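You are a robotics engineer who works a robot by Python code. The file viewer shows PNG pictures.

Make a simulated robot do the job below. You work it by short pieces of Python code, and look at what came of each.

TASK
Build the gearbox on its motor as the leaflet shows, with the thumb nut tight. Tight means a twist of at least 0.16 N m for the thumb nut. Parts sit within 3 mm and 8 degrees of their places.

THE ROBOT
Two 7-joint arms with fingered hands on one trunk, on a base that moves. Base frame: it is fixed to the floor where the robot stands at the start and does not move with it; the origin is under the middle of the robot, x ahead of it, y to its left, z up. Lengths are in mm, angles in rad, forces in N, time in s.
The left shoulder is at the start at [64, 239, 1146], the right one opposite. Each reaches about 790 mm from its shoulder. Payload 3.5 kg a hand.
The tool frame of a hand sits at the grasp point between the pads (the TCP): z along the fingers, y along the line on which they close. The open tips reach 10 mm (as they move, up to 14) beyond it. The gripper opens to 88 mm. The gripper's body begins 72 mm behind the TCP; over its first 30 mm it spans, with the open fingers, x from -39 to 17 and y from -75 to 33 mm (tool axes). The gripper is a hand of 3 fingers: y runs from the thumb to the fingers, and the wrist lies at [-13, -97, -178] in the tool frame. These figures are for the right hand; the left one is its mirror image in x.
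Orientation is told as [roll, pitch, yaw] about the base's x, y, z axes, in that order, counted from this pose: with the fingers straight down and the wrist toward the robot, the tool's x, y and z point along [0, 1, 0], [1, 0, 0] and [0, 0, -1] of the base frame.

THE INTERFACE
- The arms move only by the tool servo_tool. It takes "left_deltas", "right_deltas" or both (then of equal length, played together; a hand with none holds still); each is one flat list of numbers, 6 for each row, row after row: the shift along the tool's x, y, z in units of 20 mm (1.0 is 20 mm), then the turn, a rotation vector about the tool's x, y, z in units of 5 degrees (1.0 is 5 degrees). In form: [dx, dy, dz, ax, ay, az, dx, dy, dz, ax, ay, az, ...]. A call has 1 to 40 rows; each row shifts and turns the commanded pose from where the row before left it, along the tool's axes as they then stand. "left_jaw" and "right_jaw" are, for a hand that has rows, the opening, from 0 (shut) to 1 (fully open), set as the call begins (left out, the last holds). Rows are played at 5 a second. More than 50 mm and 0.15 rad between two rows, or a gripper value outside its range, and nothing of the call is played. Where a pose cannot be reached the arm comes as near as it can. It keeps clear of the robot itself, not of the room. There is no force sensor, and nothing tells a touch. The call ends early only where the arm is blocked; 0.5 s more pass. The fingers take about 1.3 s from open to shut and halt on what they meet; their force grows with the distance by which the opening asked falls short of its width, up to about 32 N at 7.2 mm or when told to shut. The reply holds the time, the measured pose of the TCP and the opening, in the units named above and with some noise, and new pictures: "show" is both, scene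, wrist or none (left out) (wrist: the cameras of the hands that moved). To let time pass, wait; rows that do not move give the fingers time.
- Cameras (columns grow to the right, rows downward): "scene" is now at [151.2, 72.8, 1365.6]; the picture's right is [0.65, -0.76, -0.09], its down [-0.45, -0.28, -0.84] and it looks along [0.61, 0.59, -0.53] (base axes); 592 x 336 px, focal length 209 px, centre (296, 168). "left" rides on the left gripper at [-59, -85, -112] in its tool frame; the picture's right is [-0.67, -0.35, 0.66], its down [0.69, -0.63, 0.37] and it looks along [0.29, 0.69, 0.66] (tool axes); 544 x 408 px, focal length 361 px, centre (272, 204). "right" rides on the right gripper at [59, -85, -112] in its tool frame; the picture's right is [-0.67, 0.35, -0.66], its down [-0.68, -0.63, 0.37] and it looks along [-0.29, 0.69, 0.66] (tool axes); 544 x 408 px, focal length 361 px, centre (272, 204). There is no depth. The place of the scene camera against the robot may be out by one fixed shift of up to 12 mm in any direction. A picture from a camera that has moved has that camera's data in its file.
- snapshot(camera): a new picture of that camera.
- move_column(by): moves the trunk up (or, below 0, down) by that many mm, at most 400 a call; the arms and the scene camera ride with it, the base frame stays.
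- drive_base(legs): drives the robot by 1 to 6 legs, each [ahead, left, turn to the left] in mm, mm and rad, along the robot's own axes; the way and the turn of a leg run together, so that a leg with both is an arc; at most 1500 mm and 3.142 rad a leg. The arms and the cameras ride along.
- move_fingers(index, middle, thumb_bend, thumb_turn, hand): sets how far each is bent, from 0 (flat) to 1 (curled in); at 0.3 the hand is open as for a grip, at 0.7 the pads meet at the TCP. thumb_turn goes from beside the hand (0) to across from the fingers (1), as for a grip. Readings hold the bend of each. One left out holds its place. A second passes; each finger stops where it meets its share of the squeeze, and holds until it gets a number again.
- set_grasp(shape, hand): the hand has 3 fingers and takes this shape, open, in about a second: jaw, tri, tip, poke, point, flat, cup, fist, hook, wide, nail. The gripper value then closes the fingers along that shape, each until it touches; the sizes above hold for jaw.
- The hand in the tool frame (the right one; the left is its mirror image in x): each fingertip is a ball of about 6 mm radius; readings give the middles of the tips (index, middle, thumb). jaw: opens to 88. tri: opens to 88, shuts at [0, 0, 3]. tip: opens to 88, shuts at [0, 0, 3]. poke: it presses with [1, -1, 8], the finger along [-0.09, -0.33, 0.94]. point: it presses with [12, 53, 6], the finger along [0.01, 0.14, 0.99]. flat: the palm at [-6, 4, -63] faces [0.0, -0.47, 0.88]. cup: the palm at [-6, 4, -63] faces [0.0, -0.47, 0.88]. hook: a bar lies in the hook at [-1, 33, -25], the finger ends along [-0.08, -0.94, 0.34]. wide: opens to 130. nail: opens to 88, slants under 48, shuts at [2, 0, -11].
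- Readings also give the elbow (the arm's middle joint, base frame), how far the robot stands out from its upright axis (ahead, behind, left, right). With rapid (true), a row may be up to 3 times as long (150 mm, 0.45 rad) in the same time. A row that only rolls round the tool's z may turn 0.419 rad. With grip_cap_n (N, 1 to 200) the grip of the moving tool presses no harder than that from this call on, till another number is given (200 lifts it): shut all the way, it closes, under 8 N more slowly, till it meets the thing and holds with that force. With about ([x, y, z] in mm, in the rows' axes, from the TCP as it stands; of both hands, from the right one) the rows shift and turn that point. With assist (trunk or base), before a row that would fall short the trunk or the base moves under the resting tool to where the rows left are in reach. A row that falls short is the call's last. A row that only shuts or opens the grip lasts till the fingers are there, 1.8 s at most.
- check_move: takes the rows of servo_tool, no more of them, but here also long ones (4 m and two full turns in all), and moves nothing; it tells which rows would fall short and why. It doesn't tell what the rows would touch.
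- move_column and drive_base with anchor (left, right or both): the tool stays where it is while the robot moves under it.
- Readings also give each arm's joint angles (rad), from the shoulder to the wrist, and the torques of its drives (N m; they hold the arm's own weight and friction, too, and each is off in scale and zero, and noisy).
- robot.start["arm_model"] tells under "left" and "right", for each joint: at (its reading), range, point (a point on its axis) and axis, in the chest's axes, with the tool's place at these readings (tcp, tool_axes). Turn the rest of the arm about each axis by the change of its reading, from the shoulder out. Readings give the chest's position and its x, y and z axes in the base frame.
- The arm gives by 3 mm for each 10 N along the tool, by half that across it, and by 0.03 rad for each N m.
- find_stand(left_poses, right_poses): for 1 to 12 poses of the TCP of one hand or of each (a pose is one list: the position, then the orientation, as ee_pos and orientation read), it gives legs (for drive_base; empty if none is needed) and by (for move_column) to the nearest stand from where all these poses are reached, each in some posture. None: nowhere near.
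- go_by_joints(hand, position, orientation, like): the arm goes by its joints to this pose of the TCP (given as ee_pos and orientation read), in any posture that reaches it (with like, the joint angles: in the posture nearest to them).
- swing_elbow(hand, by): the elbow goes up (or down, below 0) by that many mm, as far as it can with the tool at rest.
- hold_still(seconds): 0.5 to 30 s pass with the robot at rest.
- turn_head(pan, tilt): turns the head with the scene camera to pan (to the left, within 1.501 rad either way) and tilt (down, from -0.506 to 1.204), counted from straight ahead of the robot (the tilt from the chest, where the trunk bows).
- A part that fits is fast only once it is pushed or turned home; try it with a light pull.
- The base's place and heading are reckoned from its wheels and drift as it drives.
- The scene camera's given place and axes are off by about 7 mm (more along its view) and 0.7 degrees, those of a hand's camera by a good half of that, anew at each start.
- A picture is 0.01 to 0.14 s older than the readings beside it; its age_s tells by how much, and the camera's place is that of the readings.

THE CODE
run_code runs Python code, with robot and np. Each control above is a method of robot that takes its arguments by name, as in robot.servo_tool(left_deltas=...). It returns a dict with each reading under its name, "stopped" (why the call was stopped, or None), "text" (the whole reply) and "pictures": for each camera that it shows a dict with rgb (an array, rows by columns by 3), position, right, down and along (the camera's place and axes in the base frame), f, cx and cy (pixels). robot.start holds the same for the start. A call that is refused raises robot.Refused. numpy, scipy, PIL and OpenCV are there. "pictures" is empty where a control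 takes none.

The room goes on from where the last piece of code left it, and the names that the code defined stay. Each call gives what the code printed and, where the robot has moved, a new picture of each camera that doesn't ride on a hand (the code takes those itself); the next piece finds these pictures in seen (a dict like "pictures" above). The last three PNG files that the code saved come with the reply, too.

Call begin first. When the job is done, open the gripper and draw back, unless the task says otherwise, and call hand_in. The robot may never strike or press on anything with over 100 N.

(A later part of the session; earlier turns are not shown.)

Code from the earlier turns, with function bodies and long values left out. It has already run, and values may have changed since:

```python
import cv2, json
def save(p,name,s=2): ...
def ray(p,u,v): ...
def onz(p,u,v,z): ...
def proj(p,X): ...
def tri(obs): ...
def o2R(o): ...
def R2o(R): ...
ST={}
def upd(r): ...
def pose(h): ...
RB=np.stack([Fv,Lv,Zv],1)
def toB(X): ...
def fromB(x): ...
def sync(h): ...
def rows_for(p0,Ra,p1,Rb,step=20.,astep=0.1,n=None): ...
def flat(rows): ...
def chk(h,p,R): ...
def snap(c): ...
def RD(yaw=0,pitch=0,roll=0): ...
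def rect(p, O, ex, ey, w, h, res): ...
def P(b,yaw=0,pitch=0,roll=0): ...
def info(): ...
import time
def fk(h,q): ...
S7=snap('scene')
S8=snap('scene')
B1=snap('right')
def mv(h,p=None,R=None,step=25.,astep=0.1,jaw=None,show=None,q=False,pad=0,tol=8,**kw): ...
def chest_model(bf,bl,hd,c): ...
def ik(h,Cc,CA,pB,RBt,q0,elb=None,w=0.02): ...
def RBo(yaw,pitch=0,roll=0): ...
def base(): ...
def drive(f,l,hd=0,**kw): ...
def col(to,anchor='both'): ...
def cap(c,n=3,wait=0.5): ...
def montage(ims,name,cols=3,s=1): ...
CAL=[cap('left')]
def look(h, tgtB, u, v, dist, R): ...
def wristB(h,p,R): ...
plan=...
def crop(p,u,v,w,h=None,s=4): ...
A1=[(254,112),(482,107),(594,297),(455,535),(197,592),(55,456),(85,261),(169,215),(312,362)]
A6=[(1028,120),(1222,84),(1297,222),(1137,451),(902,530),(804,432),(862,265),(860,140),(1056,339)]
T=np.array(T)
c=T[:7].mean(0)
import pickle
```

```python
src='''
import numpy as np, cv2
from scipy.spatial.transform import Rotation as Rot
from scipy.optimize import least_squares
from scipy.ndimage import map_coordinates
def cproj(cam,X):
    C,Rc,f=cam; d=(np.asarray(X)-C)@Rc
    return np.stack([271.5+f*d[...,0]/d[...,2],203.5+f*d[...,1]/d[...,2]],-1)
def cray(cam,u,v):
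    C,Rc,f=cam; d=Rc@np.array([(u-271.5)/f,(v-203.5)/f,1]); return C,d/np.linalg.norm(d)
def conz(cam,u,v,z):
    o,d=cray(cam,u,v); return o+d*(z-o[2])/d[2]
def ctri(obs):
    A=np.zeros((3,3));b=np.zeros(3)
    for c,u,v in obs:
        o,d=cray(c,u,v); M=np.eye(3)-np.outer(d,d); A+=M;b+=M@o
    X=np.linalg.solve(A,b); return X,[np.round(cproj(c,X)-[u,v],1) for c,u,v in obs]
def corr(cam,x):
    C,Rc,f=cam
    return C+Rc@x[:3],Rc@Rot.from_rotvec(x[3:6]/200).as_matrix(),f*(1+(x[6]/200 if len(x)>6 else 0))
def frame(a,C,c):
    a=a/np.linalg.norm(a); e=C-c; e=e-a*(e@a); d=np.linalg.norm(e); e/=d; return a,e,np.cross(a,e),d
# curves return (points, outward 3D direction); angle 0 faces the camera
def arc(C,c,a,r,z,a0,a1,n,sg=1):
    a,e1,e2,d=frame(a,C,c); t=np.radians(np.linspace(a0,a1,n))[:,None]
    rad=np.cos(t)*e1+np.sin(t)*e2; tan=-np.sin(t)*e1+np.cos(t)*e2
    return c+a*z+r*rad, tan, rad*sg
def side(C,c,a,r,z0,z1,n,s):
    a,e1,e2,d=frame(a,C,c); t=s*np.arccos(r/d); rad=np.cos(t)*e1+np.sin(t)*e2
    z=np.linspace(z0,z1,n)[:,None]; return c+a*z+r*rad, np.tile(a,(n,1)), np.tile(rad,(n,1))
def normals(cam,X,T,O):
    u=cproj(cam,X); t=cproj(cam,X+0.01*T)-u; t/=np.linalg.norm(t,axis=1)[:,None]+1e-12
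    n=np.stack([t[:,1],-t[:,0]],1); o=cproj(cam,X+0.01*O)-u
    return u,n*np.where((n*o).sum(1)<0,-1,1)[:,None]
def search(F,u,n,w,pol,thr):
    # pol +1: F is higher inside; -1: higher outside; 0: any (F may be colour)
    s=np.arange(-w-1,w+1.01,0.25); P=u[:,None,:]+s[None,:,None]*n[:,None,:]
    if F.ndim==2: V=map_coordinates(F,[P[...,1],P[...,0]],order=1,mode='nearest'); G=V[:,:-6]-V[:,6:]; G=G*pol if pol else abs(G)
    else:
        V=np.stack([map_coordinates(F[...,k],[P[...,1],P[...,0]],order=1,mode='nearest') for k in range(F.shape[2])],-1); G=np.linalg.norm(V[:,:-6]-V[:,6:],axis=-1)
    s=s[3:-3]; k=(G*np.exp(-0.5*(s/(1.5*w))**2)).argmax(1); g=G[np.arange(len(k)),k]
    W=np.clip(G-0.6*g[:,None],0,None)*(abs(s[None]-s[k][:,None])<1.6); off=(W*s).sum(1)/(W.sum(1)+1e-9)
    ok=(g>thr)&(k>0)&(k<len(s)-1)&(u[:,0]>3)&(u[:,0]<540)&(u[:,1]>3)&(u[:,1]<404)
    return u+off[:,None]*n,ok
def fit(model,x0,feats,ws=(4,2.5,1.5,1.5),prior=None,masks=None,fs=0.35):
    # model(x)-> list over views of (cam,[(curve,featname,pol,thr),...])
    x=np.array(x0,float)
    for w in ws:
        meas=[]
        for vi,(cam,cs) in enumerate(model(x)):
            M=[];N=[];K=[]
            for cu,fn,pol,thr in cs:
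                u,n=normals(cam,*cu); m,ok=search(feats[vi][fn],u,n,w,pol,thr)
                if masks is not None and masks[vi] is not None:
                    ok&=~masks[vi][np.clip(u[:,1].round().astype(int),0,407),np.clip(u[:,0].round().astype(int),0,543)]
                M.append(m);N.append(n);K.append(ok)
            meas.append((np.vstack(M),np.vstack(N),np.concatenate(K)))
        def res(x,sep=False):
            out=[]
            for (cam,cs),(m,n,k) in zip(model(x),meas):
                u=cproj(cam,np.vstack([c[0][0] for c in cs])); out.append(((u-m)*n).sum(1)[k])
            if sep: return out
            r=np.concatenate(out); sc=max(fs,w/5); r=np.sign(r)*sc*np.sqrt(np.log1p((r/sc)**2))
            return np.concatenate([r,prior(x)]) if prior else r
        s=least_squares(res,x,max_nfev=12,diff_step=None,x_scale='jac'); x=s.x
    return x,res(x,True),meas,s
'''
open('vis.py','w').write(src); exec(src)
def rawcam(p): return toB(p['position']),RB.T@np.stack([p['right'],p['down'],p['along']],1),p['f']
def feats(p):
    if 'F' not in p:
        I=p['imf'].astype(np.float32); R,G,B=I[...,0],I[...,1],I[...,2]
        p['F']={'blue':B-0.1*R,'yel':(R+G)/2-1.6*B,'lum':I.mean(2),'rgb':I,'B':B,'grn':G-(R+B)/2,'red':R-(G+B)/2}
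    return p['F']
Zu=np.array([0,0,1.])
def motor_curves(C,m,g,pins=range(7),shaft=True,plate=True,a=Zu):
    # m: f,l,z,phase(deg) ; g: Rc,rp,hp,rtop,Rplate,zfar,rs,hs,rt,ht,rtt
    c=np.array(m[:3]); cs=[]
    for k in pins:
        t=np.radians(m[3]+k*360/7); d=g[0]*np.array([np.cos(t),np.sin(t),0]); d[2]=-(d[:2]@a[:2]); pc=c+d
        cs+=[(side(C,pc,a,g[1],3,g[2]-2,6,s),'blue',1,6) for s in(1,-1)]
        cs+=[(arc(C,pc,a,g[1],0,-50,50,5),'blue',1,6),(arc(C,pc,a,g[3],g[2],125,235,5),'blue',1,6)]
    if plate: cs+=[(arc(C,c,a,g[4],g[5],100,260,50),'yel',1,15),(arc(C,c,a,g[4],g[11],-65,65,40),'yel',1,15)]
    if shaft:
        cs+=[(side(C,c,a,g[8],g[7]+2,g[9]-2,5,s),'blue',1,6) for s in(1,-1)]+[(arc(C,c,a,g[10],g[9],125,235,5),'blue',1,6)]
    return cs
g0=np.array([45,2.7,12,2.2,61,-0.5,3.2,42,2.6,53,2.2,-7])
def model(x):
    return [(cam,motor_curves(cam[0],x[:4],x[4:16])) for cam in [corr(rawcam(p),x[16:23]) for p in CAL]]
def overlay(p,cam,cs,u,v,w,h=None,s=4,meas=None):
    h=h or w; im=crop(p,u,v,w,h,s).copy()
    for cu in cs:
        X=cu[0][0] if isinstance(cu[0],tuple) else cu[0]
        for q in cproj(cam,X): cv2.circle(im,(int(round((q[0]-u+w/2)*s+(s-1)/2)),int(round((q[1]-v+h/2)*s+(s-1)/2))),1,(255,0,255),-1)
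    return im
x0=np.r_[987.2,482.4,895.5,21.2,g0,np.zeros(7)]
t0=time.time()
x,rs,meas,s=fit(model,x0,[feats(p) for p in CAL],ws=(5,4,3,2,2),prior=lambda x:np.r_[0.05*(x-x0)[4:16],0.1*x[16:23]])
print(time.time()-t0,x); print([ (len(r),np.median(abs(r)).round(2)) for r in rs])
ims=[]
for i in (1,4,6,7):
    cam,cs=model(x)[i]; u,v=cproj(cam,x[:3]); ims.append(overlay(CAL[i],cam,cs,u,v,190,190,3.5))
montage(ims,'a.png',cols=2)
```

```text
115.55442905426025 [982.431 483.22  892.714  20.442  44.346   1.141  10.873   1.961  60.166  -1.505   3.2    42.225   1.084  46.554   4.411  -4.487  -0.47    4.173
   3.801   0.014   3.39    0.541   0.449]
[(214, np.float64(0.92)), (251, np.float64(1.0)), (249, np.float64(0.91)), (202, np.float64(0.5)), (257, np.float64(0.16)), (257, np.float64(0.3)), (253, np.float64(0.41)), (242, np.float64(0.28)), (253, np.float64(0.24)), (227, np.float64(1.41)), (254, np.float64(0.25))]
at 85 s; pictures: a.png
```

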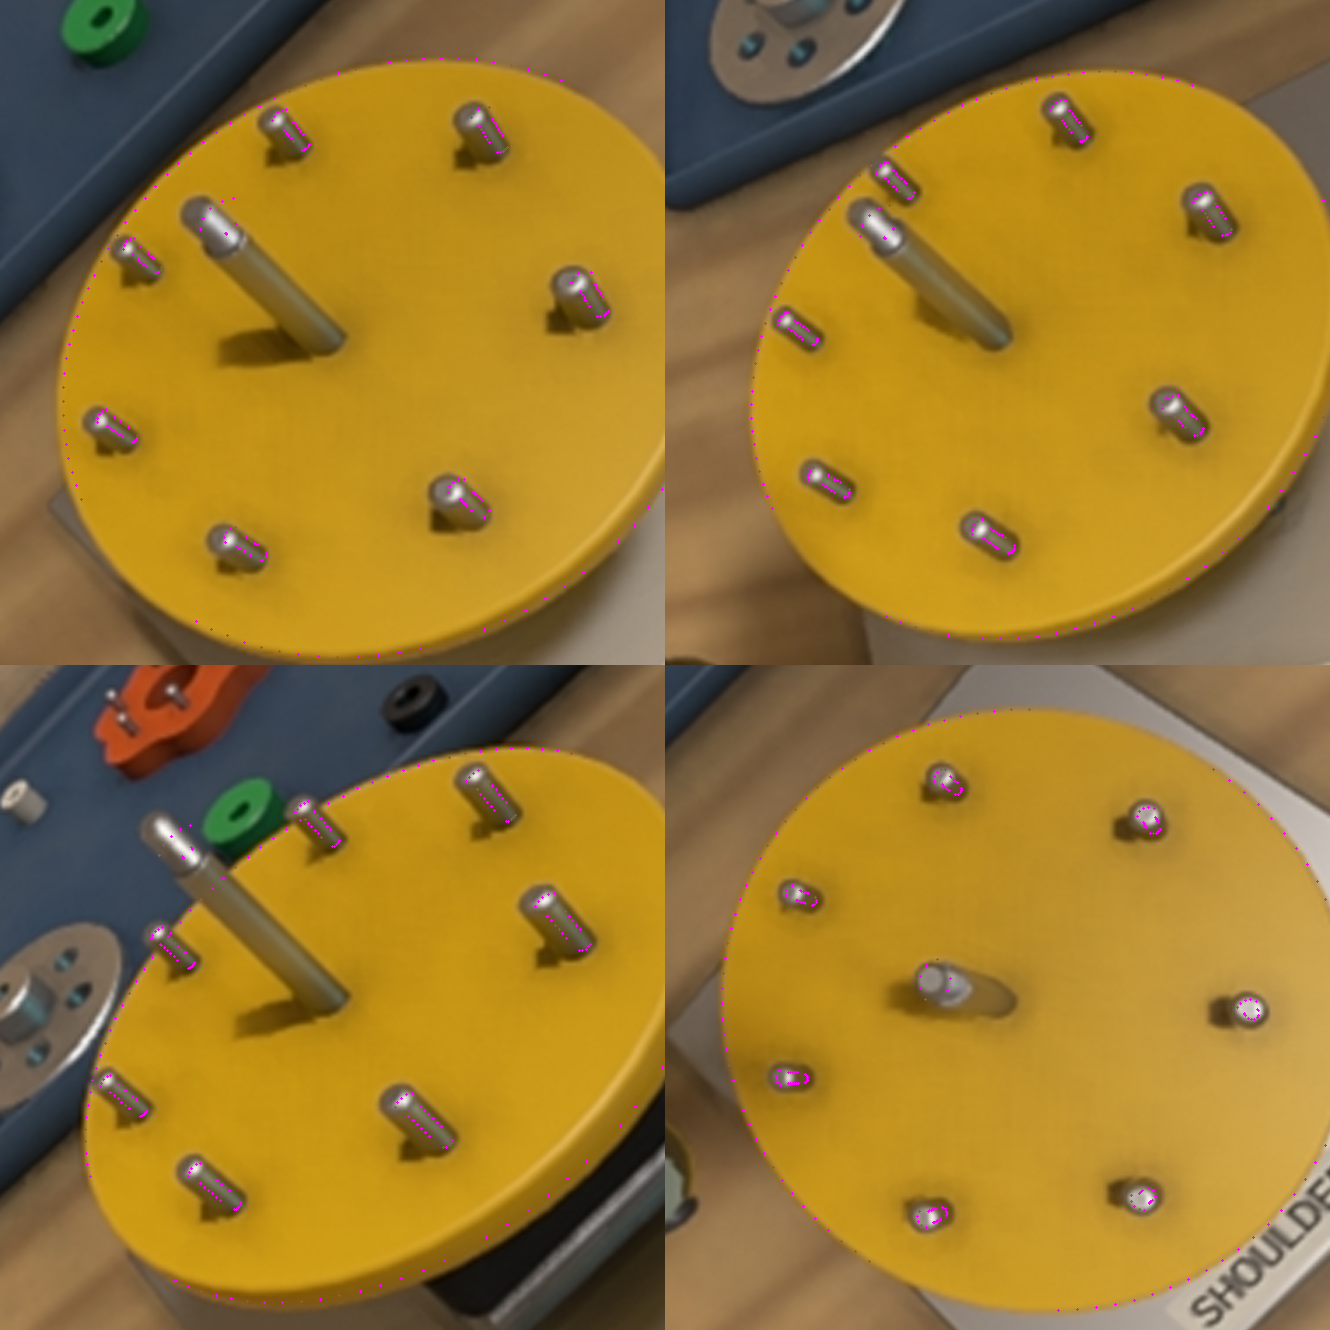

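```python
src+='''
def cr(a,b): return np.array([a[1]*b[2]-a[2]*b[1],a[2]*b[0]-a[0]*b[2],a[0]*b[1]-a[1]*b[0]])
def frame(a,C,c):
    a=a/np.sqrt(a@a); e=C-c; e=e-a*(e@a); d=np.sqrt(e@e); e=e/d; return a,e,cr(a,e),d
def gfit(model,x0,feats,ws=(4,3,2,1.5,1.5),sig=None,masks=None,fs=0.3,vsig=None,d0=None,xp=None,inner=8):
    # sig: prior sigma per parameter (0 = fixed); vsig: per-view (sigma mm, sigma rad) pose corrections or None
    x=np.array(x0,float); nx=len(x); nv=len(feats); xp=x.copy() if xp is None else np.array(xp,float)
    sig=np.full(nx,100.) if sig is None else np.array(sig,float); fr=np.where(sig>0)[0]
    D=np.zeros((nv,6)) if d0 is None else np.array(d0,float)
    def pts(x,D):
        return [cproj(corr(cam,D[i]),np.vstack([c[0][0] for c in cs])) for i,(cam,cs) in enumerate(model(x))]
    for w in ws:
        md=model(x); meas=[]
        for vi,(cam,cs) in enumerate(md):
            cam=corr(cam,D[vi]); M=[];N=[];K=[]
            for cu,fn,pol,thr in cs:
                u,n=normals(cam,*cu); m,ok=search(feats[vi][fn],u,n,w,pol,thr)
                if masks is not None and masks[vi] is not None:
                    ok&=~masks[vi][np.clip(u[:,1].round().astype(int),0,407),np.clip(u[:,0].round().astype(int),0,543)]
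                M.append(m);N.append(n);K.append(ok)
            meas.append((np.vstack(M),np.vstack(N),np.concatenate(K)))
        rf=lambda U:[((u-m)*n).sum(1)[k] for u,(m,n,k) in zip(U,meas)]
        rl=rf(pts(x,D)); r=np.concatenate(rl); J=[]
        for j in fr:
            xx=x.copy();xx[j]+=0.02; J.append((np.concatenate(rf(pts(xx,D)))-r)/0.02)
        J=np.array(J).T if len(fr) else np.zeros((len(r),0)); pr=1/sig[fr]; pv=(x-xp)[fr]
        if vsig is not None:
            Jv=np.zeros((len(r),6*nv)); o=0
            for i,(cam,cs) in enumerate(md):
                X=np.vstack([c[0][0] for c in cs]); m,n,k=meas[i]
                for j in range(6):
                    d=D[i].copy(); d[j]+=0.02; Jv[o:o+len(rl[i]),6*i+j]=(((cproj(corr(cam,d),X)-m)*n).sum(1)[k]-rl[i])/0.02
                o+=len(rl[i])
            J=np.hstack([J,Jv]); pr=np.r_[pr,np.tile([1/vsig[0]]*3+[1/(200*vsig[1])]*3,nv)]; pv=np.r_[pv,D.ravel()]
        dx=np.zeros(J.shape[1]); sc=max(fs,w/4); SG=0.6
        for it in range(inner):
            e=r+J@dx; W=1/(1+(e/(sc*(3 if it==0 else 1)))**2)/SG**2
            H=J.T@(J*W[:,None])+np.diag(pr**2); dx=-np.linalg.solve(H,J.T@(W*r)+pr**2*pv)
        x[fr]+=dx[:len(fr)]
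        if vsig is not None: D+=dx[len(fr):].reshape(nv,6)
    rl=rf(pts(x,D)); sd=np.zeros(nx); sd[fr]=np.sqrt(np.diag(np.linalg.inv(H)))[:len(fr)]
    return dict(x=x,D=D,res=rl,sd=sd,meas=meas,q=[(len(r),round(float(np.median(abs(r))),2) if len(r) else -1) for r in rl])
'''
open('vis.py','w').write(src); exec(src)
def feats(p):
    if 'F' not in p or 'Rc' not in p['F']:
        I=p['imf'].astype(np.float32); R,G,B=I[...,0],I[...,1],I[...,2]
        p['F']={'yel':(R+G)/2-1.6*B,'lum':I.mean(2),'rgb':I,'B':B,'grn':G-(R+B)/2,'red':R-(G+B)/2,'Rc':R-0.8*B}
    return p['F']
def motor_curves(C,m,g,pins=range(7),shaft=True,plate=True,a=Zu):
    c=np.array(m[:3]); cs=[]
    for k in pins:
        t=np.radians(m[3]+k*360/7); d=g[0]*np.array([np.cos(t),np.sin(t),0]); d[2]=-(d[:2]@a[:2]); pc=c+d
        cs+=[(side(C,pc,a,g[1],3,g[2]-1.5,6,s),'Rc',-1,30) for s in(1,-1)]
        cs+=[(arc(C,pc,a,g[1],0,-50,50,5),'Rc',-1,30),(arc(C,pc,a,g[3],g[2],125,235,5),'Rc',-1,30)]
    if plate: cs+=[(arc(C,c,a,g[4],g[5],100,260,50),'yel',1,15),(arc(C,c,a,g[4],g[11],-65,65,40),'yel',1,15)]
    if shaft:
        cs+=[(side(C,c,a,g[8],g[7]+2,g[9]-2,5,s),'Rc',-1,30) for s in(1,-1)]+[(arc(C,c,a,g[10],g[9],125,235,5),'Rc',-1,30)]
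    return cs
t0=time.time()
FS=[feats(p) for p in CAL]
x0=np.r_[987.2,482.4,895.5,21.2,g0,np.zeros(7)]
sig=np.r_[5,5,5,2,np.zeros(12),4,4,4,1.5,1.5,1.5,0]
o=gfit(model,x0,FS,ws=(6,5,4,3,3),sig=sig,vsig=(0.7,0.002)); print(o['x'],o['q'])
sig=np.r_[5,5,5,2,np.ones(12),4,4,4,1.5,1.5,1.5,0.3]
o=gfit(model,o['x'],FS,ws=(3,2,2,1.5,1.5),sig=sig,vsig=(0.7,0.002),d0=o['D'],xp=x0); print(o['x'],o['sd'],o['q']); print(o['D'].round(1),time.time()-t0)
ims=[]
for i in (1,4,6,7):
    cam,cs=model(o['x'])[i]; cam=corr(cam,o['D'][i]); u,v=cproj(cam,o['x'][:3]); ims.append(overlay(CAL[i],cam,cs,u,v,170,170,3.5))
montage(ims,'a.png',cols=2)
```

```text
[983.402 483.897 892.939  20.485  45.      2.7    12.      2.2    61.     -0.5     3.2    42.      2.6    53.      2.2    -7.      3.325   7.881
  -1.119   2.806  -1.035  -0.218   0.   ] [(210, 0.27), (232, 0.38), (230, 0.38), (200, 0.3), (246, 0.26), (218, 0.3), (215, 0.37), (222, 0.27), (214, 0.25), (238, 0.37), (222, 0.28)]
[983.156 483.973 893.742  20.564  44.6     2.838  12.58    2.841  60.348  -0.931   3.2    42.      3.057  53.211   2.727  -6.784   1.181   4.213
   1.348   0.352   0.737   0.411  -0.26 ] [0.519 0.527 1.254 0.209 0.269 0.024 0.152 0.069 0.365 0.107 1.    1.    0.049 0.438 0.195 0.156 1.044 0.745 1.657 0.51  0.359 0.493 0.26 ] [(204, 0.08), (229, 0.1), (227, 0.09), (197, 0.11), (244, 0.09), (218, 0.1), (211, 0.16), (220, 0.12), (214, 0.1), (228, 0.1), (219, 0.11)]
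[[-0.8  0.   0.5  0.2 -0.3  0.1]
 [ 0.7 -0.6  0.3  0.1  0.1  0.1]
 [-0.2 -0.4 -0.1  0.4 -0.1 -0.1]
 [-0.2  0.3 -0.3 -0.  -0.  -0. ]
 [ 0.  -0.2 -0.1 -0.   0.  -0.1]
 [ 0.2  0.1 -0.4 -0.   0.1  0.1]
 [-0.4 -0.5  0.2 -0.2  0.   0. ]
 [ 0.5  0.5  0.9  0.1 -0.2 -0.1]
 [ 0.1  0.2  0.1 -0.2  0.2 -0.2]
 [-0.3  0.5 -0.5 -0.1  0.   0.2]
 [ 0.5  0.1 -0.5 -0.   0.2 -0.1]] 11.40850043296814
at 85 s; pictures: a.png
```

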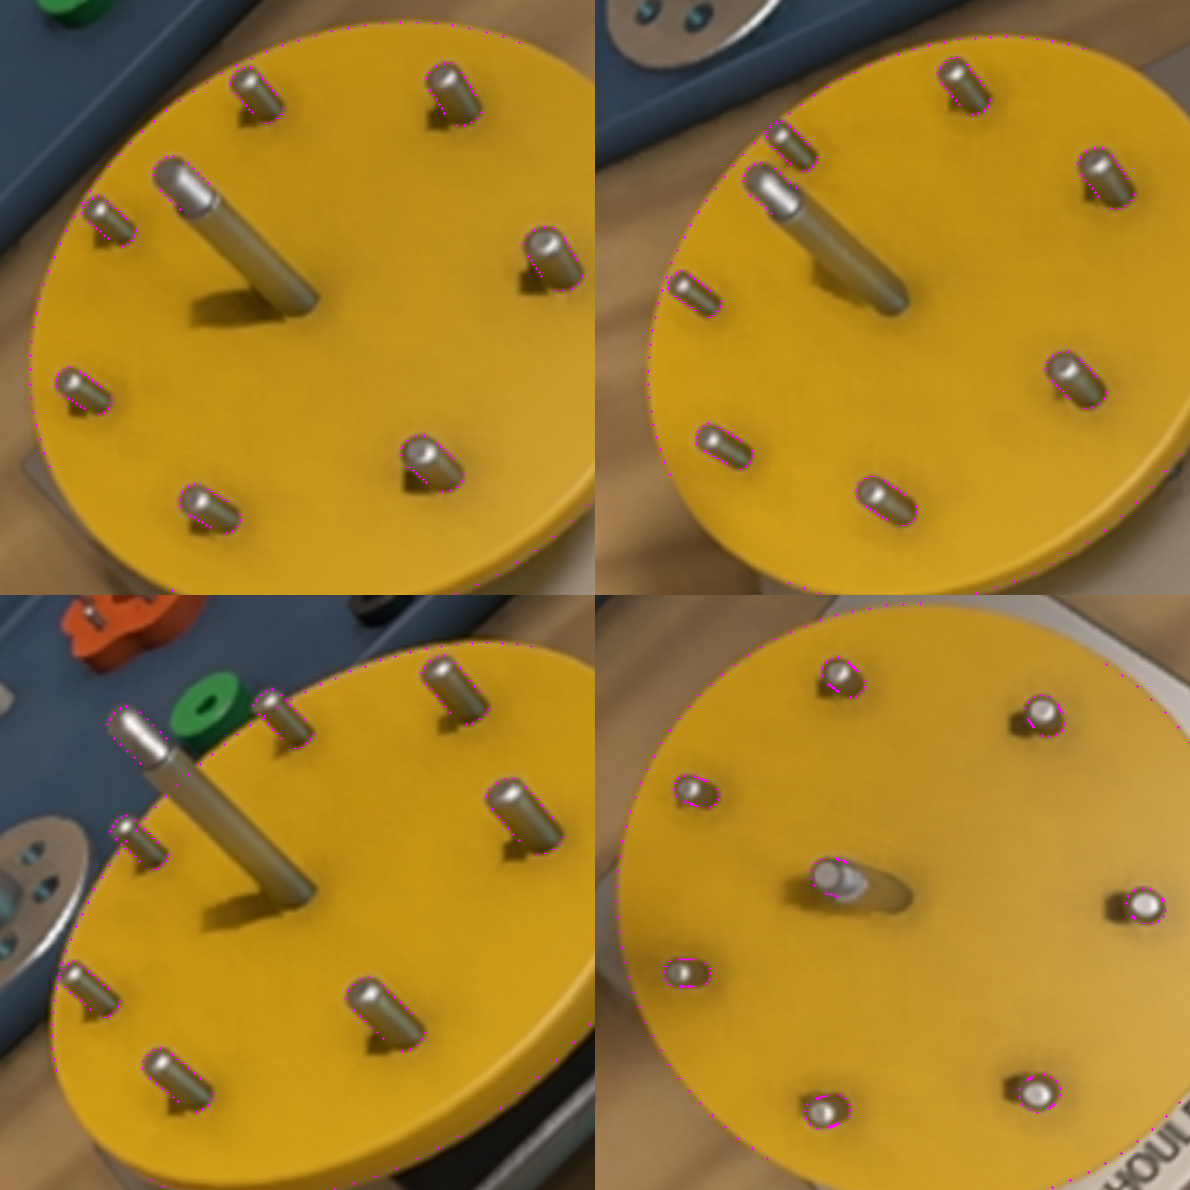

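```python
XL=o['x'].copy(); G=XL[4:16].copy(); CX={'left':XL[16:23].copy(),'right':np.zeros(7)}; MOT=XL[:4].copy()
cmds=[((960,530,1030),0,0,0)]+plan[:8]+[((900,520,1000),10,0,-15),((880,520,1010),0,0,0)]
E1=[];E2=[]
for i,p in enumerate(CAL):
    ct=corr(corr(rawcam(p),CX['left']),o['D'][i]); pt=ct[0]+ct[1]@np.array([0,25,150.])
    E1.append((pt-toB(p['tp']))@(RB.T@p['tR'])); b_,y,pi,ro=cmds[i]; E2.append((pt-np.array(b_))@RBo(y,pi,ro))
print(np.mean(E1,0),np.std(E1,0),np.mean(E2,0),np.std(E2,0))
mv('left',fromB([900,470,1040]),RD(0))
upd(robot.set_grasp(shape='fist',hand='right'))
mv('right',fromB([800,-100,1050]),RD(20,-15))
drive(490,55,0); drive(490,55,15); info()
```

```text
[3.441 1.503 0.363] [0.447 0.657 0.412] [ 3.478  1.408 -0.494] [0.726 0.574 0.603]
left B [ 899.3  470.4 1040.6] err [-0.7  0.4  0.6] rot [-0.2  0.3  0. ] w 17.0 elb [ 544.  582. 1138.]
right B [ 846.6 -158.2 1089.9] err [ 46.6 -58.2  39.9] rot [ -2.8  14.2 -19.2] w 0.0 elb [ 677. -450. 1229.]
!! ['t: 89.1', 'right hand out of reach, approached as far as the arm can: row 1 (row 1: joint 4 at its end (1 is at the shoulder); short by 13.0 mm and 0.07 rad)', "right joints allow a turn about the tool's z of: [5.934, -0.524]"]
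Traceback (most recent call last):
  File "code30", line 11, in <module>
    mv('right',fromB([800,-100,1050]),RD(20,-15))
    ~~^^^^^^^^^^^^^^^^^^^^^^^^^^^^^^^^^^^^^^^^^^^
  File "code19", line 21, in mv
    raise RuntimeError('move fell short')
RuntimeError: move fell short
at 89 s; pictures: scene
```

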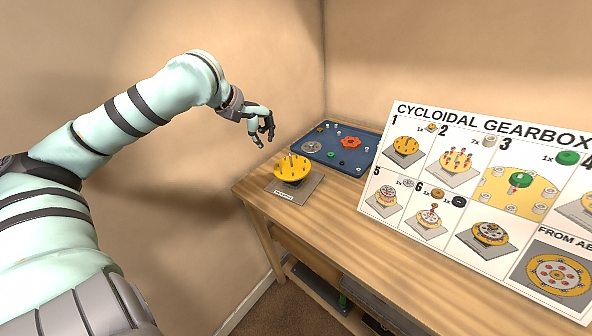

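```python
Rp=RD(80,-30)
chk('right',fromB([880,-30,1040]),RD(40,-10))
mv('right',fromB([880,-30,1040]),RD(40,-10))
chk('right',fromB([790,90,1000]),Rp)
mv('right',fromB([790,90,1000]),Rp)
info()
```

```text
every row is in reach
right fingertips at the last pose, as now bent (base frame): [[853.0, -167.0, 1088.0], [858.0, -178.0, 1088.0], [867.0, -143.0, 1060.0]]
right B [ 880.5  -30.1 1041.4] err [ 0.5 -0.1  1.4] rot [ 0.4 -0.3  0. ] w 0.0 elb [ 773. -403. 1135.]
every row is in reach
right fingertips at the last pose, as now bent (base frame): [[783.0, -56.0, 1041.0], [793.0, -61.0, 1040.0], [781.0, -21.0, 1023.0]]
right B [ 790.    91.5 1001.4] err [-0.   1.5  1.4] rot [ 0.6 -0.1  0.2] w 0.0 elb [ 791. -364. 1050.]
base [467.  41.] hd 0.2 chest [ 493.   41. 1118.] x [ 0.984  0.006 -0.177] trunk [-197.0, 258.0] out [471.0, 254.0, 607.0, 471.0]
  left [ 899.5  470.3 1040.4] ori [-0.2  0.2  0. ] elb [ 542.  582. 1139.] q [-0.155, 1.62, 0.654, 2.037, 1.923, -1.494, 0.911]
  right [ 790.    91.5 1001.4] ori [  0.  -30.6  80.2] elb [ 791. -364. 1050.] q [1.215, 0.915, -0.972, 2.477, -2.433, 0.803, -2.787]
at 93 s; pictures: scene
```

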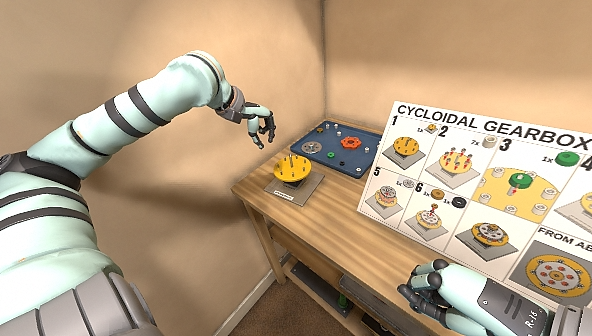

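```python
mv('right',fromB([790,140,1000]),RD(72,-30))
col(-100); info()
drive(460,50,15,anchor='left'); info()
```

```text
right B [ 790.5  140.3 1000.9] err [0.5 0.3 0.9] rot [ 0.7 -0.1  0.1] w 0.0 elb [ 821. -297. 1028.]
base [467.  41.] hd 0.2 chest [ 523.   42. 1041.] x [ 0.96   0.005 -0.28 ] trunk [-125.0, 330.0] out [475.0, 254.0, 606.0, 383.0]
  left [ 897.1  470.  1041.4] ori [-0.1 -0.2  0. ] elb [ 574.  578. 1071.] q [-0.129, 1.634, 1.026, 1.997, 2.194, -1.831, 1.028]
  right [ 790.1  140.2 1001.2] ori [ -0.1 -30.8  72.2] elb [ 878. -266. 1011.] q [1.593, 0.661, -0.852, 2.512, -2.697, 1.356, -2.545]
base [461.377  49.291   0.269] ['t: 98.5']
base [461.  49.] hd 15.4 chest [ 516.   65. 1039.] x [ 0.924  0.256 -0.284] trunk [-126.0, 329.0] out [574.0, 262.0, 548.0, 383.0]
  left [ 897.   472.1 1042.1] ori [-0.2  0.2  0. ] elb [ 517.  550. 1199.] q [-0.262, 2.224, 0.829, 1.794, 2.258, -1.154, 0.705]
  right [ 745.7  229.1 1001.6] ori [  0.1 -30.5  87.1] elb [ 935. -137. 1012.] q [1.607, 0.661, -0.848, 2.512, -2.69, 1.365, -2.543]
at 99 s; pictures: scene
```

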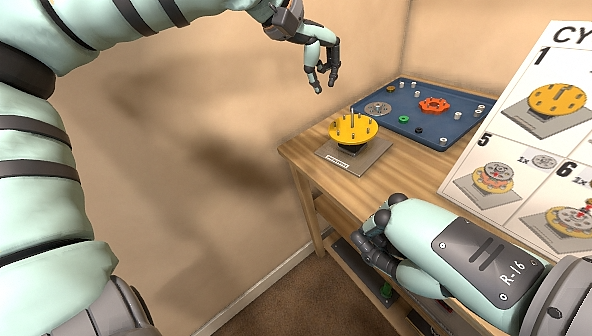

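```python
Ro=RD(55,-25)
mv('right',fromB([900,300,980]),RD(62,-27),step=15)
p=cap('right'); 
mv('right',fromB([970,350,945]),Ro,step=10)
p2=cap('right'); montage([p['rgb'],p2['rgb']],'a.png',cols=2,s=1.3); info()
```

```text
right B [899.3 300.5 977.9] err [-0.7  0.5 -2.1] rot [-0.2 -0.  -0.1] w 0.0 elb [ 940. -117. 1044.]
right B [969.6 350.6 945.1] err [-0.4  0.6  0.1] rot [0.1 0.1 0.1] w 0.0 elb [ 929.  -76. 1044.]
base [461.  49.] hd 15.4 chest [ 515.   64. 1040.] x [ 0.924  0.255 -0.284] trunk [-126.0, 329.0] out [594.0, 262.0, 549.0, 314.0]
  left [ 896.9  472.4 1041.8] ori [-0.2  0.2  0. ] elb [ 523.  553. 1201.] q [-0.262, 2.222, 0.829, 1.798, 2.255, -1.154, 0.707]
  right [969.6 350.5 945.1] ori [  0.1 -25.   55. ] elb [ 929.  -76. 1044.] q [1.796, 0.508, -1.197, 1.702, -2.827, 1.19, -2.342]
at 105 s; pictures: scene, a.png
```

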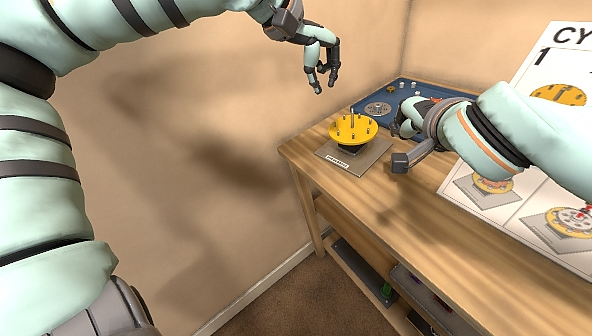

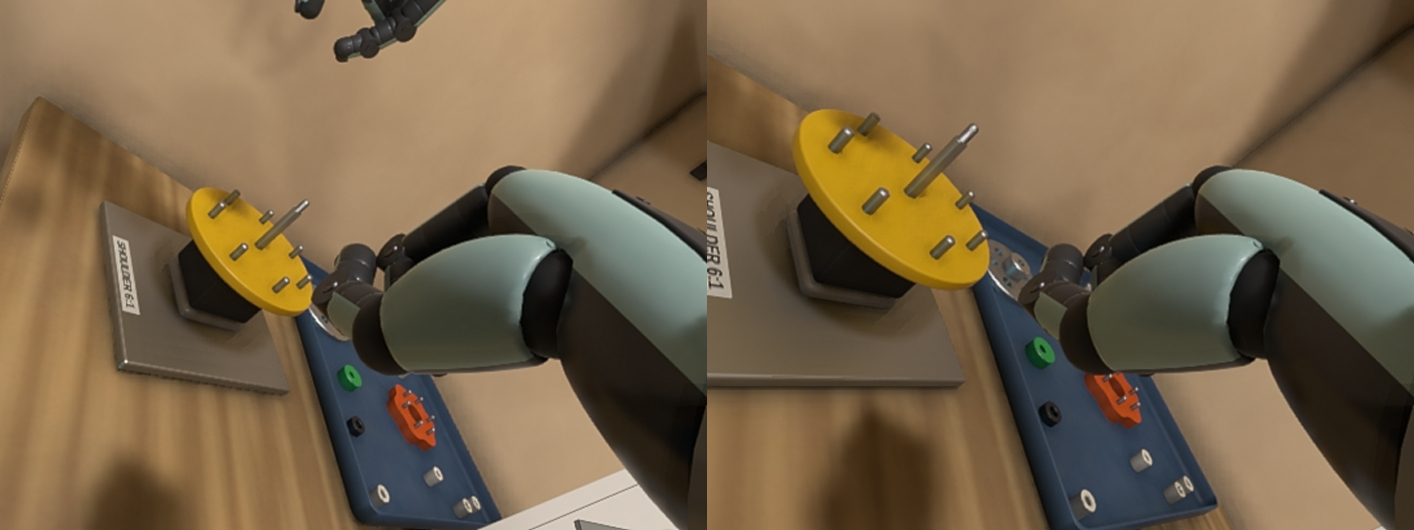

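```python
CALR=[p,p2]
for b_,y,pi,ro in [((995,385,935),55,-25,0),((960,390,950),35,-20,0),((930,390,960),20,-5,0),((980,390,975),50,0,0),((960,370,950),60,-30,12),((970,360,950),50,-20,-12)]:
    print(wristB('right',fromB(b_),RD(y,pi,ro)).round(0),end=' ')
    mv('right',fromB(b_),RD(y,pi,ro),step=10,astep=0.08); CALR.append(cap('right'))
mv('right',fromB([970,350,945]),Ro,step=10,astep=0.08)
montage([p['rgb'] for p in CALR],'a.png',cols=4,s=0.7)
```

```text
[ 912.  244. 1055.] right B [994.8 385.9 935. ] err [-0.2  0.9  0. ] rot [ 0.1  0.1 -0.1] w 0.0 elb [ 922.  -46. 1045.]
[ 843.  292. 1084.] right B [961.  391.6 950.9] err [1.  1.6 0.9] rot [ 0.1 -0.2  0.2] w 0.0 elb [ 879.    9. 1141.]
[ 829.  339. 1129.] right B [935.4 391.3 958.3] err [ 5.4  1.3 -1.7] rot [ 1.4 -2.4  2.5] w 0.0 elb [ 852.   45. 1152.]
!! ['t: 110.2', "right hand out of reach, approached as far as the arm can: row 5 (row 5: the arm would meet the robot's body; short by 6.0 mm and 0.07 rad)", "right joints allow a turn about the tool's z of: [0.0, -0.873]"]
Traceback (most recent call last):
  File "code34", line 5, in <module>
    mv('right',fromB(b_),RD(y,pi,ro),step=10,astep=0.08); CALR.append(cap('right'))
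    ~~^^^^^^^^^^^^^^^^^^^^^^^^^^^^^^^^^^^^^^^^^^^^^^^^^^
  File "code19", line 21, in mv
    raise RuntimeError('move fell short')
RuntimeError: move fell short
at 110 s; pictures: scene
```

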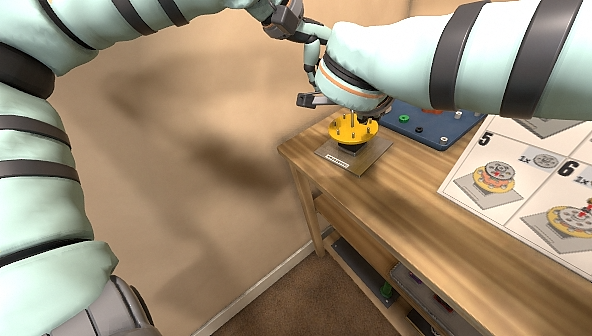

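```python
CALR.append(cap('right'))
for b_,y,pi,ro in [((985,380,965),55,-5,0),((960,370,950),60,-30,12),((970,350,950),50,-22,-12)]:
    mv('right',fromB(b_),RD(y,pi,ro),step=10,astep=0.08); CALR.append(cap('right'))
mv('right',fromB([970,350,945]),Ro,step=10,astep=0.08)
montage([p['rgb'] for p in CALR],'a.png',cols=4,s=0.7)
```

```text
right B [985.6 379.1 966.4] err [ 0.6 -0.9  1.4] rot [-0.1 -0.2  0.3] w 0.0 elb [ 893.   -9. 1123.]
right B [960.6 368.7 952. ] err [ 0.6 -1.3  2. ] rot [-0.1 -0.3  0.3] w 0.0 elb [ 937.  -93. 1036.]
right B [970.7 350.  950.3] err [0.7 0.  0.3] rot [ 0.1 -0.1  0.1] w 0.0 elb [ 902.  -36. 1137.]
right B [970.4 350.1 945.1] err [0.4 0.1 0.1] rot [-0.2 -0.1  0.4] w 0.0 elb [ 923.  -76. 1099.]
at 119 s; pictures: scene, a.png
```

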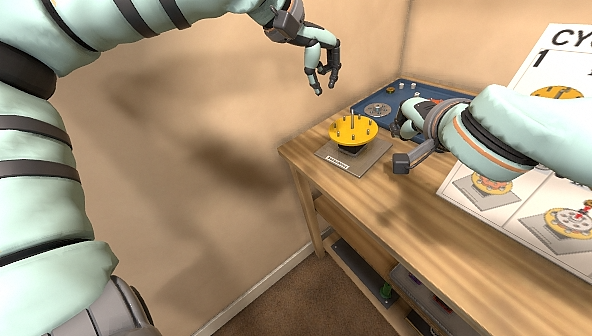

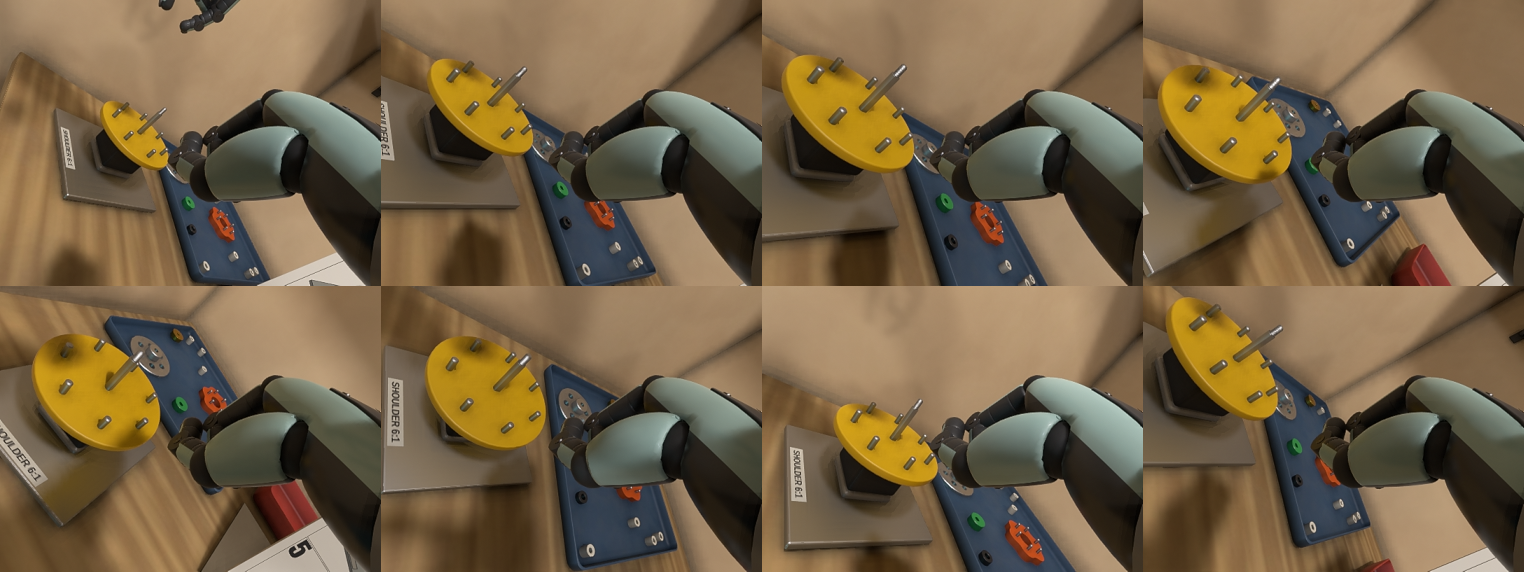

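```python
def cam0(p): return corr(rawcam(p),CX[p['cam']])
def modelR(x,**k): return [(cam,motor_curves(cam[0],x[:4],x[4:16],**k)) for cam in [corr(rawcam(p),x[16:23]) for p in CALR]]
FR=[feats(p) for p in CALR]
x0=np.r_[MOT,G,np.zeros(7)]
o=gfit(lambda x:modelR(x,pins=[],shaft=False),x0,FR,ws=(16,12,8,5,3),sig=np.r_[4,4,1,0,np.zeros(12),3,3,3,1.5,1.5,1.5,0],vsig=(0.7,0.002)); print(o['x'],o['q'])
o=gfit(modelR,o['x'],FR,ws=(4,3,2,2,1.5,1.5),sig=np.r_[4,4,1,2,0.1,.3*np.ones(11),3,3,3,1.5,1.5,1.5,0.3],vsig=(0.7,0.002),d0=o['D'],xp=x0); print(o['x'],o['sd'],o['q']); print(o['D'].round(1))
oR=o
def upright(p,cam,X,w=40,h=70,res=10):
    # virtual view on a vertical plane through X facing the camera
    e=X-cam[0]; e[2]=0; e/=np.linalg.norm(e); ex=np.array([e[1],-e[0],0])
    d=(X-cam[0])/np.linalg.norm(X-cam[0]); ey=np.cross(d,ex)
    xs,ys=np.meshgrid((np.arange(int(w*res))+.5)/res-w/2,(np.arange(int(h*res))+.5)/res-h/2)
    uv=cproj(cam,X+xs[...,None]*ex+ys[...,None]*ey).astype(np.float32)
    im=cv2.remap(p['imf'],uv[...,0],uv[...,1],cv2.INTER_CUBIC).clip(0,255).astype(np.uint8)
    cv2.putText(im,'%d/%d'%(np.degrees(np.arctan2(-e[1],-e[0])),np.degrees(np.arcsin(-d[2]))),(3,18),0,0.6,(255,255,255),1)
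    return im
ims=[]
for i in (1,2,3,4,5):
    cam=corr(modelR(o['x'])[i][0],o['D'][i]); ims.append(upright(CALR[i],cam,o['x'][:3]+[0,0,27],22,56,9))
for i in (3,2,1,6,4,5,7,9,8):
    ims.append(upright(CAL[i],cam0(CAL[i]),MOT[:3]+[0,0,27],22,56,9))
montage(ims,'a.png',cols=7)
```

```text
[980.229 487.224 894.108  20.564  44.6     2.838  12.58    2.841  60.348  -0.931   3.2    42.      3.057  53.211   2.727  -6.784   0.456  -0.113
  -6.859  -0.525  -1.094   0.673   0.   ] [(84, 0.15), (83, 0.06), (84, 0.12), (85, 0.13), (89, 0.13), (90, 0.11), (82, 0.08), (85, 0.12)]
[980.057 487.188 894.558  20.95   44.536   2.856  13.014   2.626  60.122  -0.773   3.2    42.      3.004  53.211   2.727  -7.347  -0.709   0.576
  -6.747   0.016  -0.258   1.215  -0.23 ] [1.048 0.981 0.827 0.211 0.087 0.019 0.125 0.131 0.131 0.083 0.3   0.3   0.171 0.3   0.3   0.094 1.081 1.007 1.013 0.556 0.442 0.328 0.271] [(182, 0.13), (183, 0.08), (184, 0.1), (197, 0.12), (189, 0.08), (214, 0.1), (187, 0.08), (183, 0.11)]
[[ 0.1 -0.4 -0.8  0.4  0.1  0.1]
 [ 0.1  0.  -0.3  0.1  0.   0.1]
 [-0.2 -0.3  0.3  0.  -0.1 -0.1]
 [-1.3  0.2  0.2 -0.1 -0.2  0.1]
 [ 0.  -0.  -0.1 -0.  -0.   0.1]
 [ 0.4 -0.1  0.6 -0.1  0.2 -0.1]
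 [ 0.5  1.  -0.6 -0.1  0.1  0. ]
 [ 0.2 -0.2  0.3 -0.1 -0.  -0.2]]
at 119 s; pictures: a.png
```

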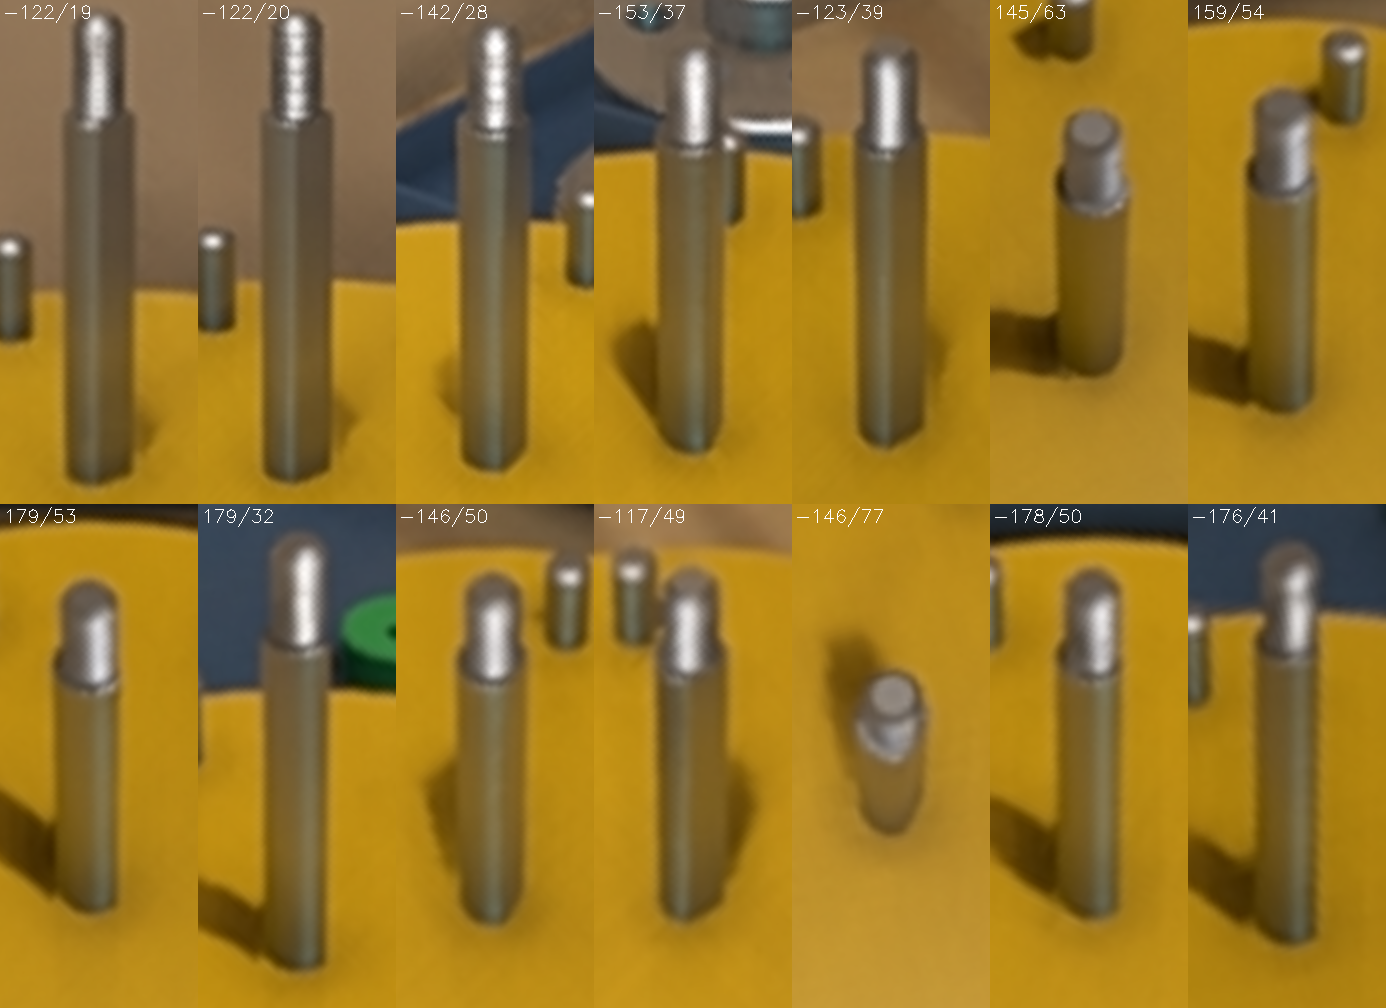

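```python
CX['right']=oR['x'][16:23].copy(); MOT=oR['x'][:4].copy(); G=(G+oR['x'][4:16])/2
mv('left',fromB([940,470,985]),RD(-20),step=15)
ims=[]
for sh in ('tip','tri','jaw'):
    upd(robot.set_grasp(shape=sh,hand='left'))
    mv('left',jaw=0.17,pad=6,q=True); print(sh,ST['left_gripper_width'],ST['left_fingertips'],ST['left_bend'])
    a=cap('left',2); b=cap('right',2,0)
    ims+= [crop(a,270,250,180,180,2.6),upright(b,cam0(b),toB(pose('left')[0])+[0,0,35],120,120,3.9)]
montage(ims[0::2]+ims[1::2],'a.png',cols=3)
```

```text
left B [939.1 470.8 983.2] err [-0.9  0.8 -1.8] rot [0.1 0.2 0.3] w 17.0 elb [ 565.  545. 1193.]
tip 15.0 [[-0.5, 13.4, 2.6], [7.0, -3.0, -40.3], [-0.2, -13.7, 2.4]] [0.62, 0.93, 0.63, 1.0]
tri 13.7 [[-8.1, 13.1, 4.6], [7.5, 12.9, 3.0], [-0.3, -14.2, 3.0]] [0.63, 0.63, 0.64, 1.0]
jaw 14.3 [[-5.0, 12.9, 3.1], [8.6, 12.5, 3.1], [0.3, -13.7, 2.9]] [0.63, 0.64, 0.64, 1.0]
at 133 s; pictures: scene, a.png
```

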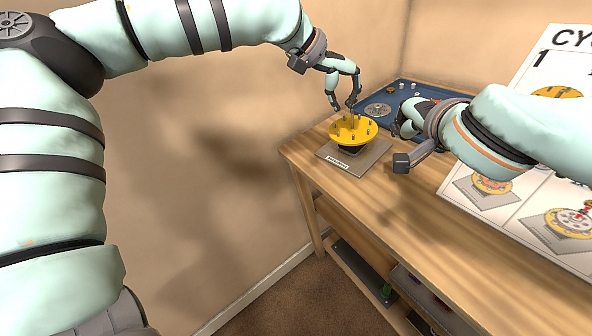

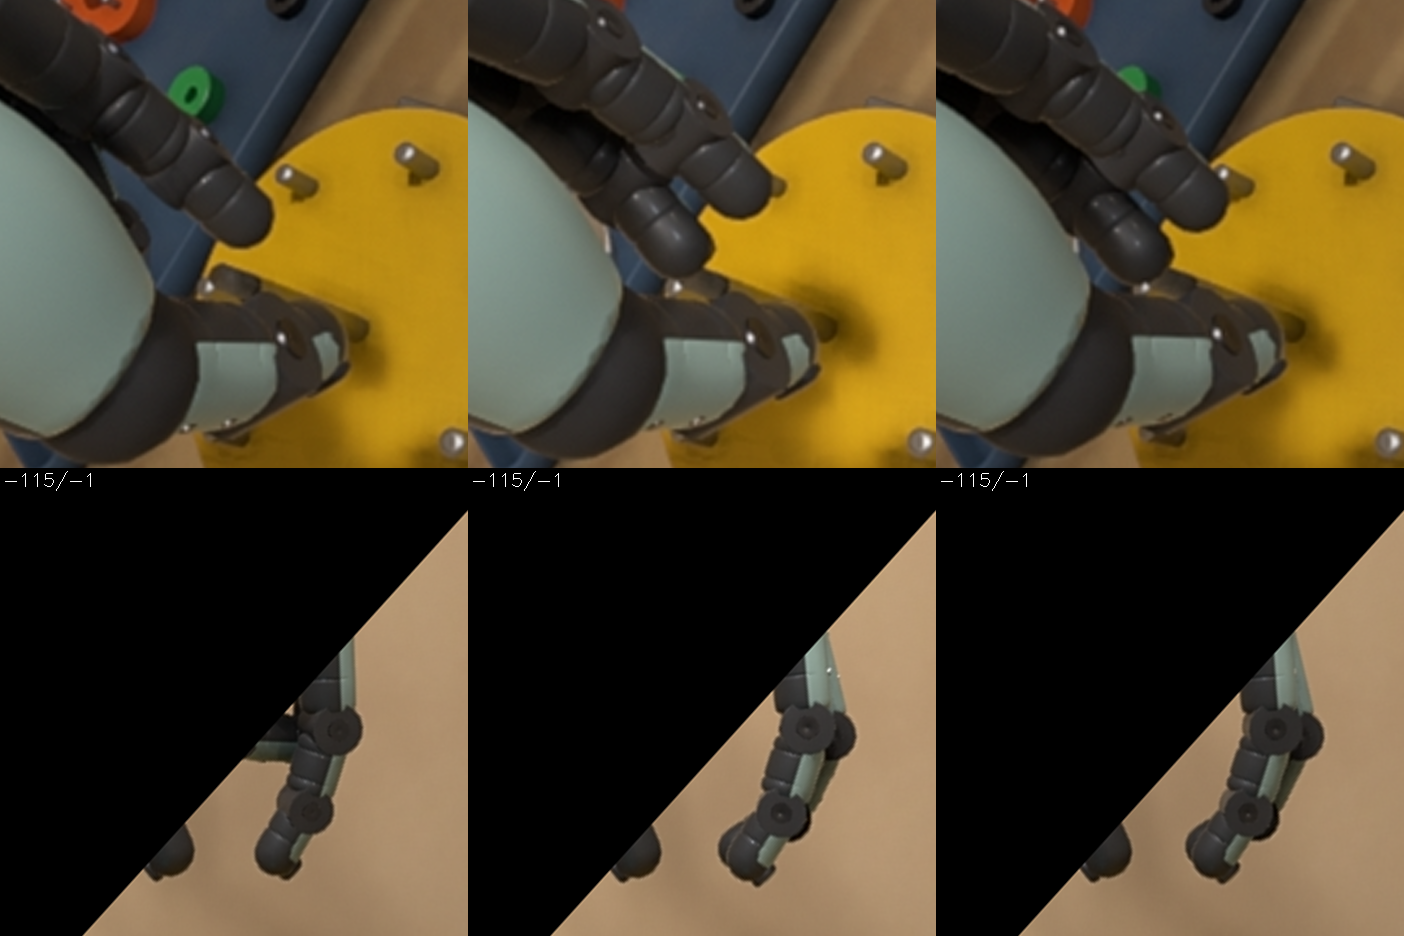

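```python
def rel2B(x,b=None):
    b=base() if b is None else b; c,s=np.cos(b[2]),np.sin(b[2])
    return np.array([b[0]+c*x[0]-s*x[1],b[1]+s*x[0]+c*x[1],x[2]])
def B2rel(X,b=None):
    b=base() if b is None else b; c,s=np.cos(b[2]),np.sin(b[2]); d=np.array(X[:2])-b[:2]
    return np.array([c*d[0]+s*d[1],-s*d[0]+c*d[1],X[2]])
def drive(f,l,hd=0,**kw):
    b=base(); d=np.array([f,l])-b[:2]; dh=np.radians(hd)-b[2]
    if abs(dh)<0.01: dh=0.
    c,s=np.cos(b[2]+dh/2),np.sin(b[2]+dh/2); d=d/np.sinc(dh/2/np.pi)
    r=upd(robot.drive_base(legs=[[float(c*d[0]+s*d[1]),float(-s*d[0]+c*d[1]),float(dh)]],**kw)); sync('left');sync('right')
    print('base',base().round(3),[l for l in r['text'].split('\n') if not l.startswith(('left_','right_','chest','head','trunk','robot x','stands','t:'))])
    return r
def park():
    hd=np.degrees(base()[2])
    mv('right',fromB([900,220,1020]),RD(45,-15),q=True)
    mv('right',fromB(rel2B([330,-180,1100])),RD(hd+10,0),q=True)
park()
mv('left',fromB([940,470,1030]),RD(-10))
mv('left',fromB(rel2B([620,290,1030])),RD(15))
bT=np.array([625,160,0.])
for h in('left','right'): print(h,'at T: tcp',rel2B(B2rel(toB(pose(h)[0])),bT),'elbow',rel2B(B2rel(toB(ST[h+'_elbow'])),bT))
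info()
```

```text
left B [ 939.5  472.  1028.5] err [-0.5  2.  -1.5] rot [0.2 0.1 0.1] w 14.3 elb [ 556.  537. 1209.]
left B [ 980.6  494.1 1029.7] err [-1.3  0.5 -0.3] rot [-0.1  0.2  0.1] w 14.3 elb [ 593.  513. 1218.]
left at T: tcp [1243.82   450.832 1029.7  ] elbow [ 875.343  571.793 1217.9  ]
right at T: tcp [ 956.132  -22.25  1100.6  ] elbow [ 823.951 -324.583 1196.6  ]
base [461.  49.] hd 15.4 chest [ 517.   63. 1039.] x [ 0.924  0.256 -0.285] trunk [-126.0, 329.0] out [668.0, 262.0, 489.0, 546.0]
  left [ 980.6  494.1 1029.7] ori [ 0.   0.2 15.1] elb [ 593.  513. 1218.] q [-0.517, 2.498, 0.901, 1.466, 2.206, -1.082, 0.874]
  right [ 829.   -38.4 1100.6] ori [ 0.2  0.  25.8] elb [ 782. -365. 1197.] q [2.466, 1.667, -1.084, 2.449, -1.761, 1.925, -2.522]
at 141 s; pictures: scene
```

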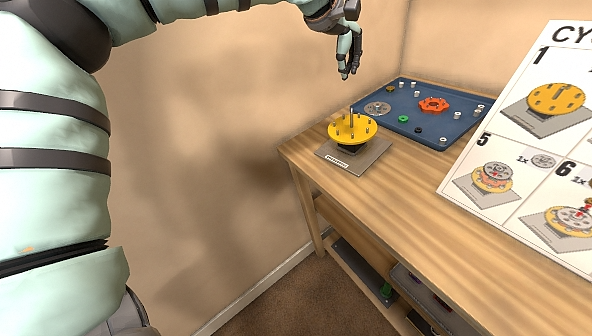

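```python
print(toB(B1['position']),toB(S7['position']),toB(S8['position']))
for z in (700,800,850,900,950,1000):
    print(z,toB(onz(B1,45/2,545/2,z)).round(0),toB(onz(B1,50/2,645/2,z)).round(0),toB(onz(S7,846/2.5,444/2.5,z)).round(0),toB(onz(S7,899/2.5,462/2.5,z)).round(0),toB(onz(S7,940/2.5,511/2.5,z)).round(0))
```

```text
[ 722.455 -133.96  1150.9  ] [ 516.53     2.652 1264.9  ] [ 625.919    3.23  1057.4  ]
700 [497. -53. 700.] [ 477. -105.  700.] [ 598. -113.  700.] [ 579. -170.  700.] [ 526. -211.  700.]
800 [547. -71. 800.] [ 531. -112.  800.] [584. -92. 800.] [ 568. -139.  800.] [ 525. -173.  800.]
850 [572. -80. 850.] [ 559. -115.  850.] [576. -82. 850.] [ 562. -124.  850.] [ 524. -154.  850.]
900 [597. -89. 900.] [ 586. -118.  900.] [569. -72. 900.] [ 557. -109.  900.] [ 523. -135.  900.]
950 [622. -98. 950.] [ 613. -121.  950.] [562. -62. 950.] [551. -93. 950.] [ 522. -116.  950.]
1000 [ 647. -107. 1000.] [ 640. -124. 1000.] [ 555.  -51. 1000.] [ 546.  -78. 1000.] [ 521.  -97. 1000.]
at 141 s; pictures: none, as the robot has not moved
```

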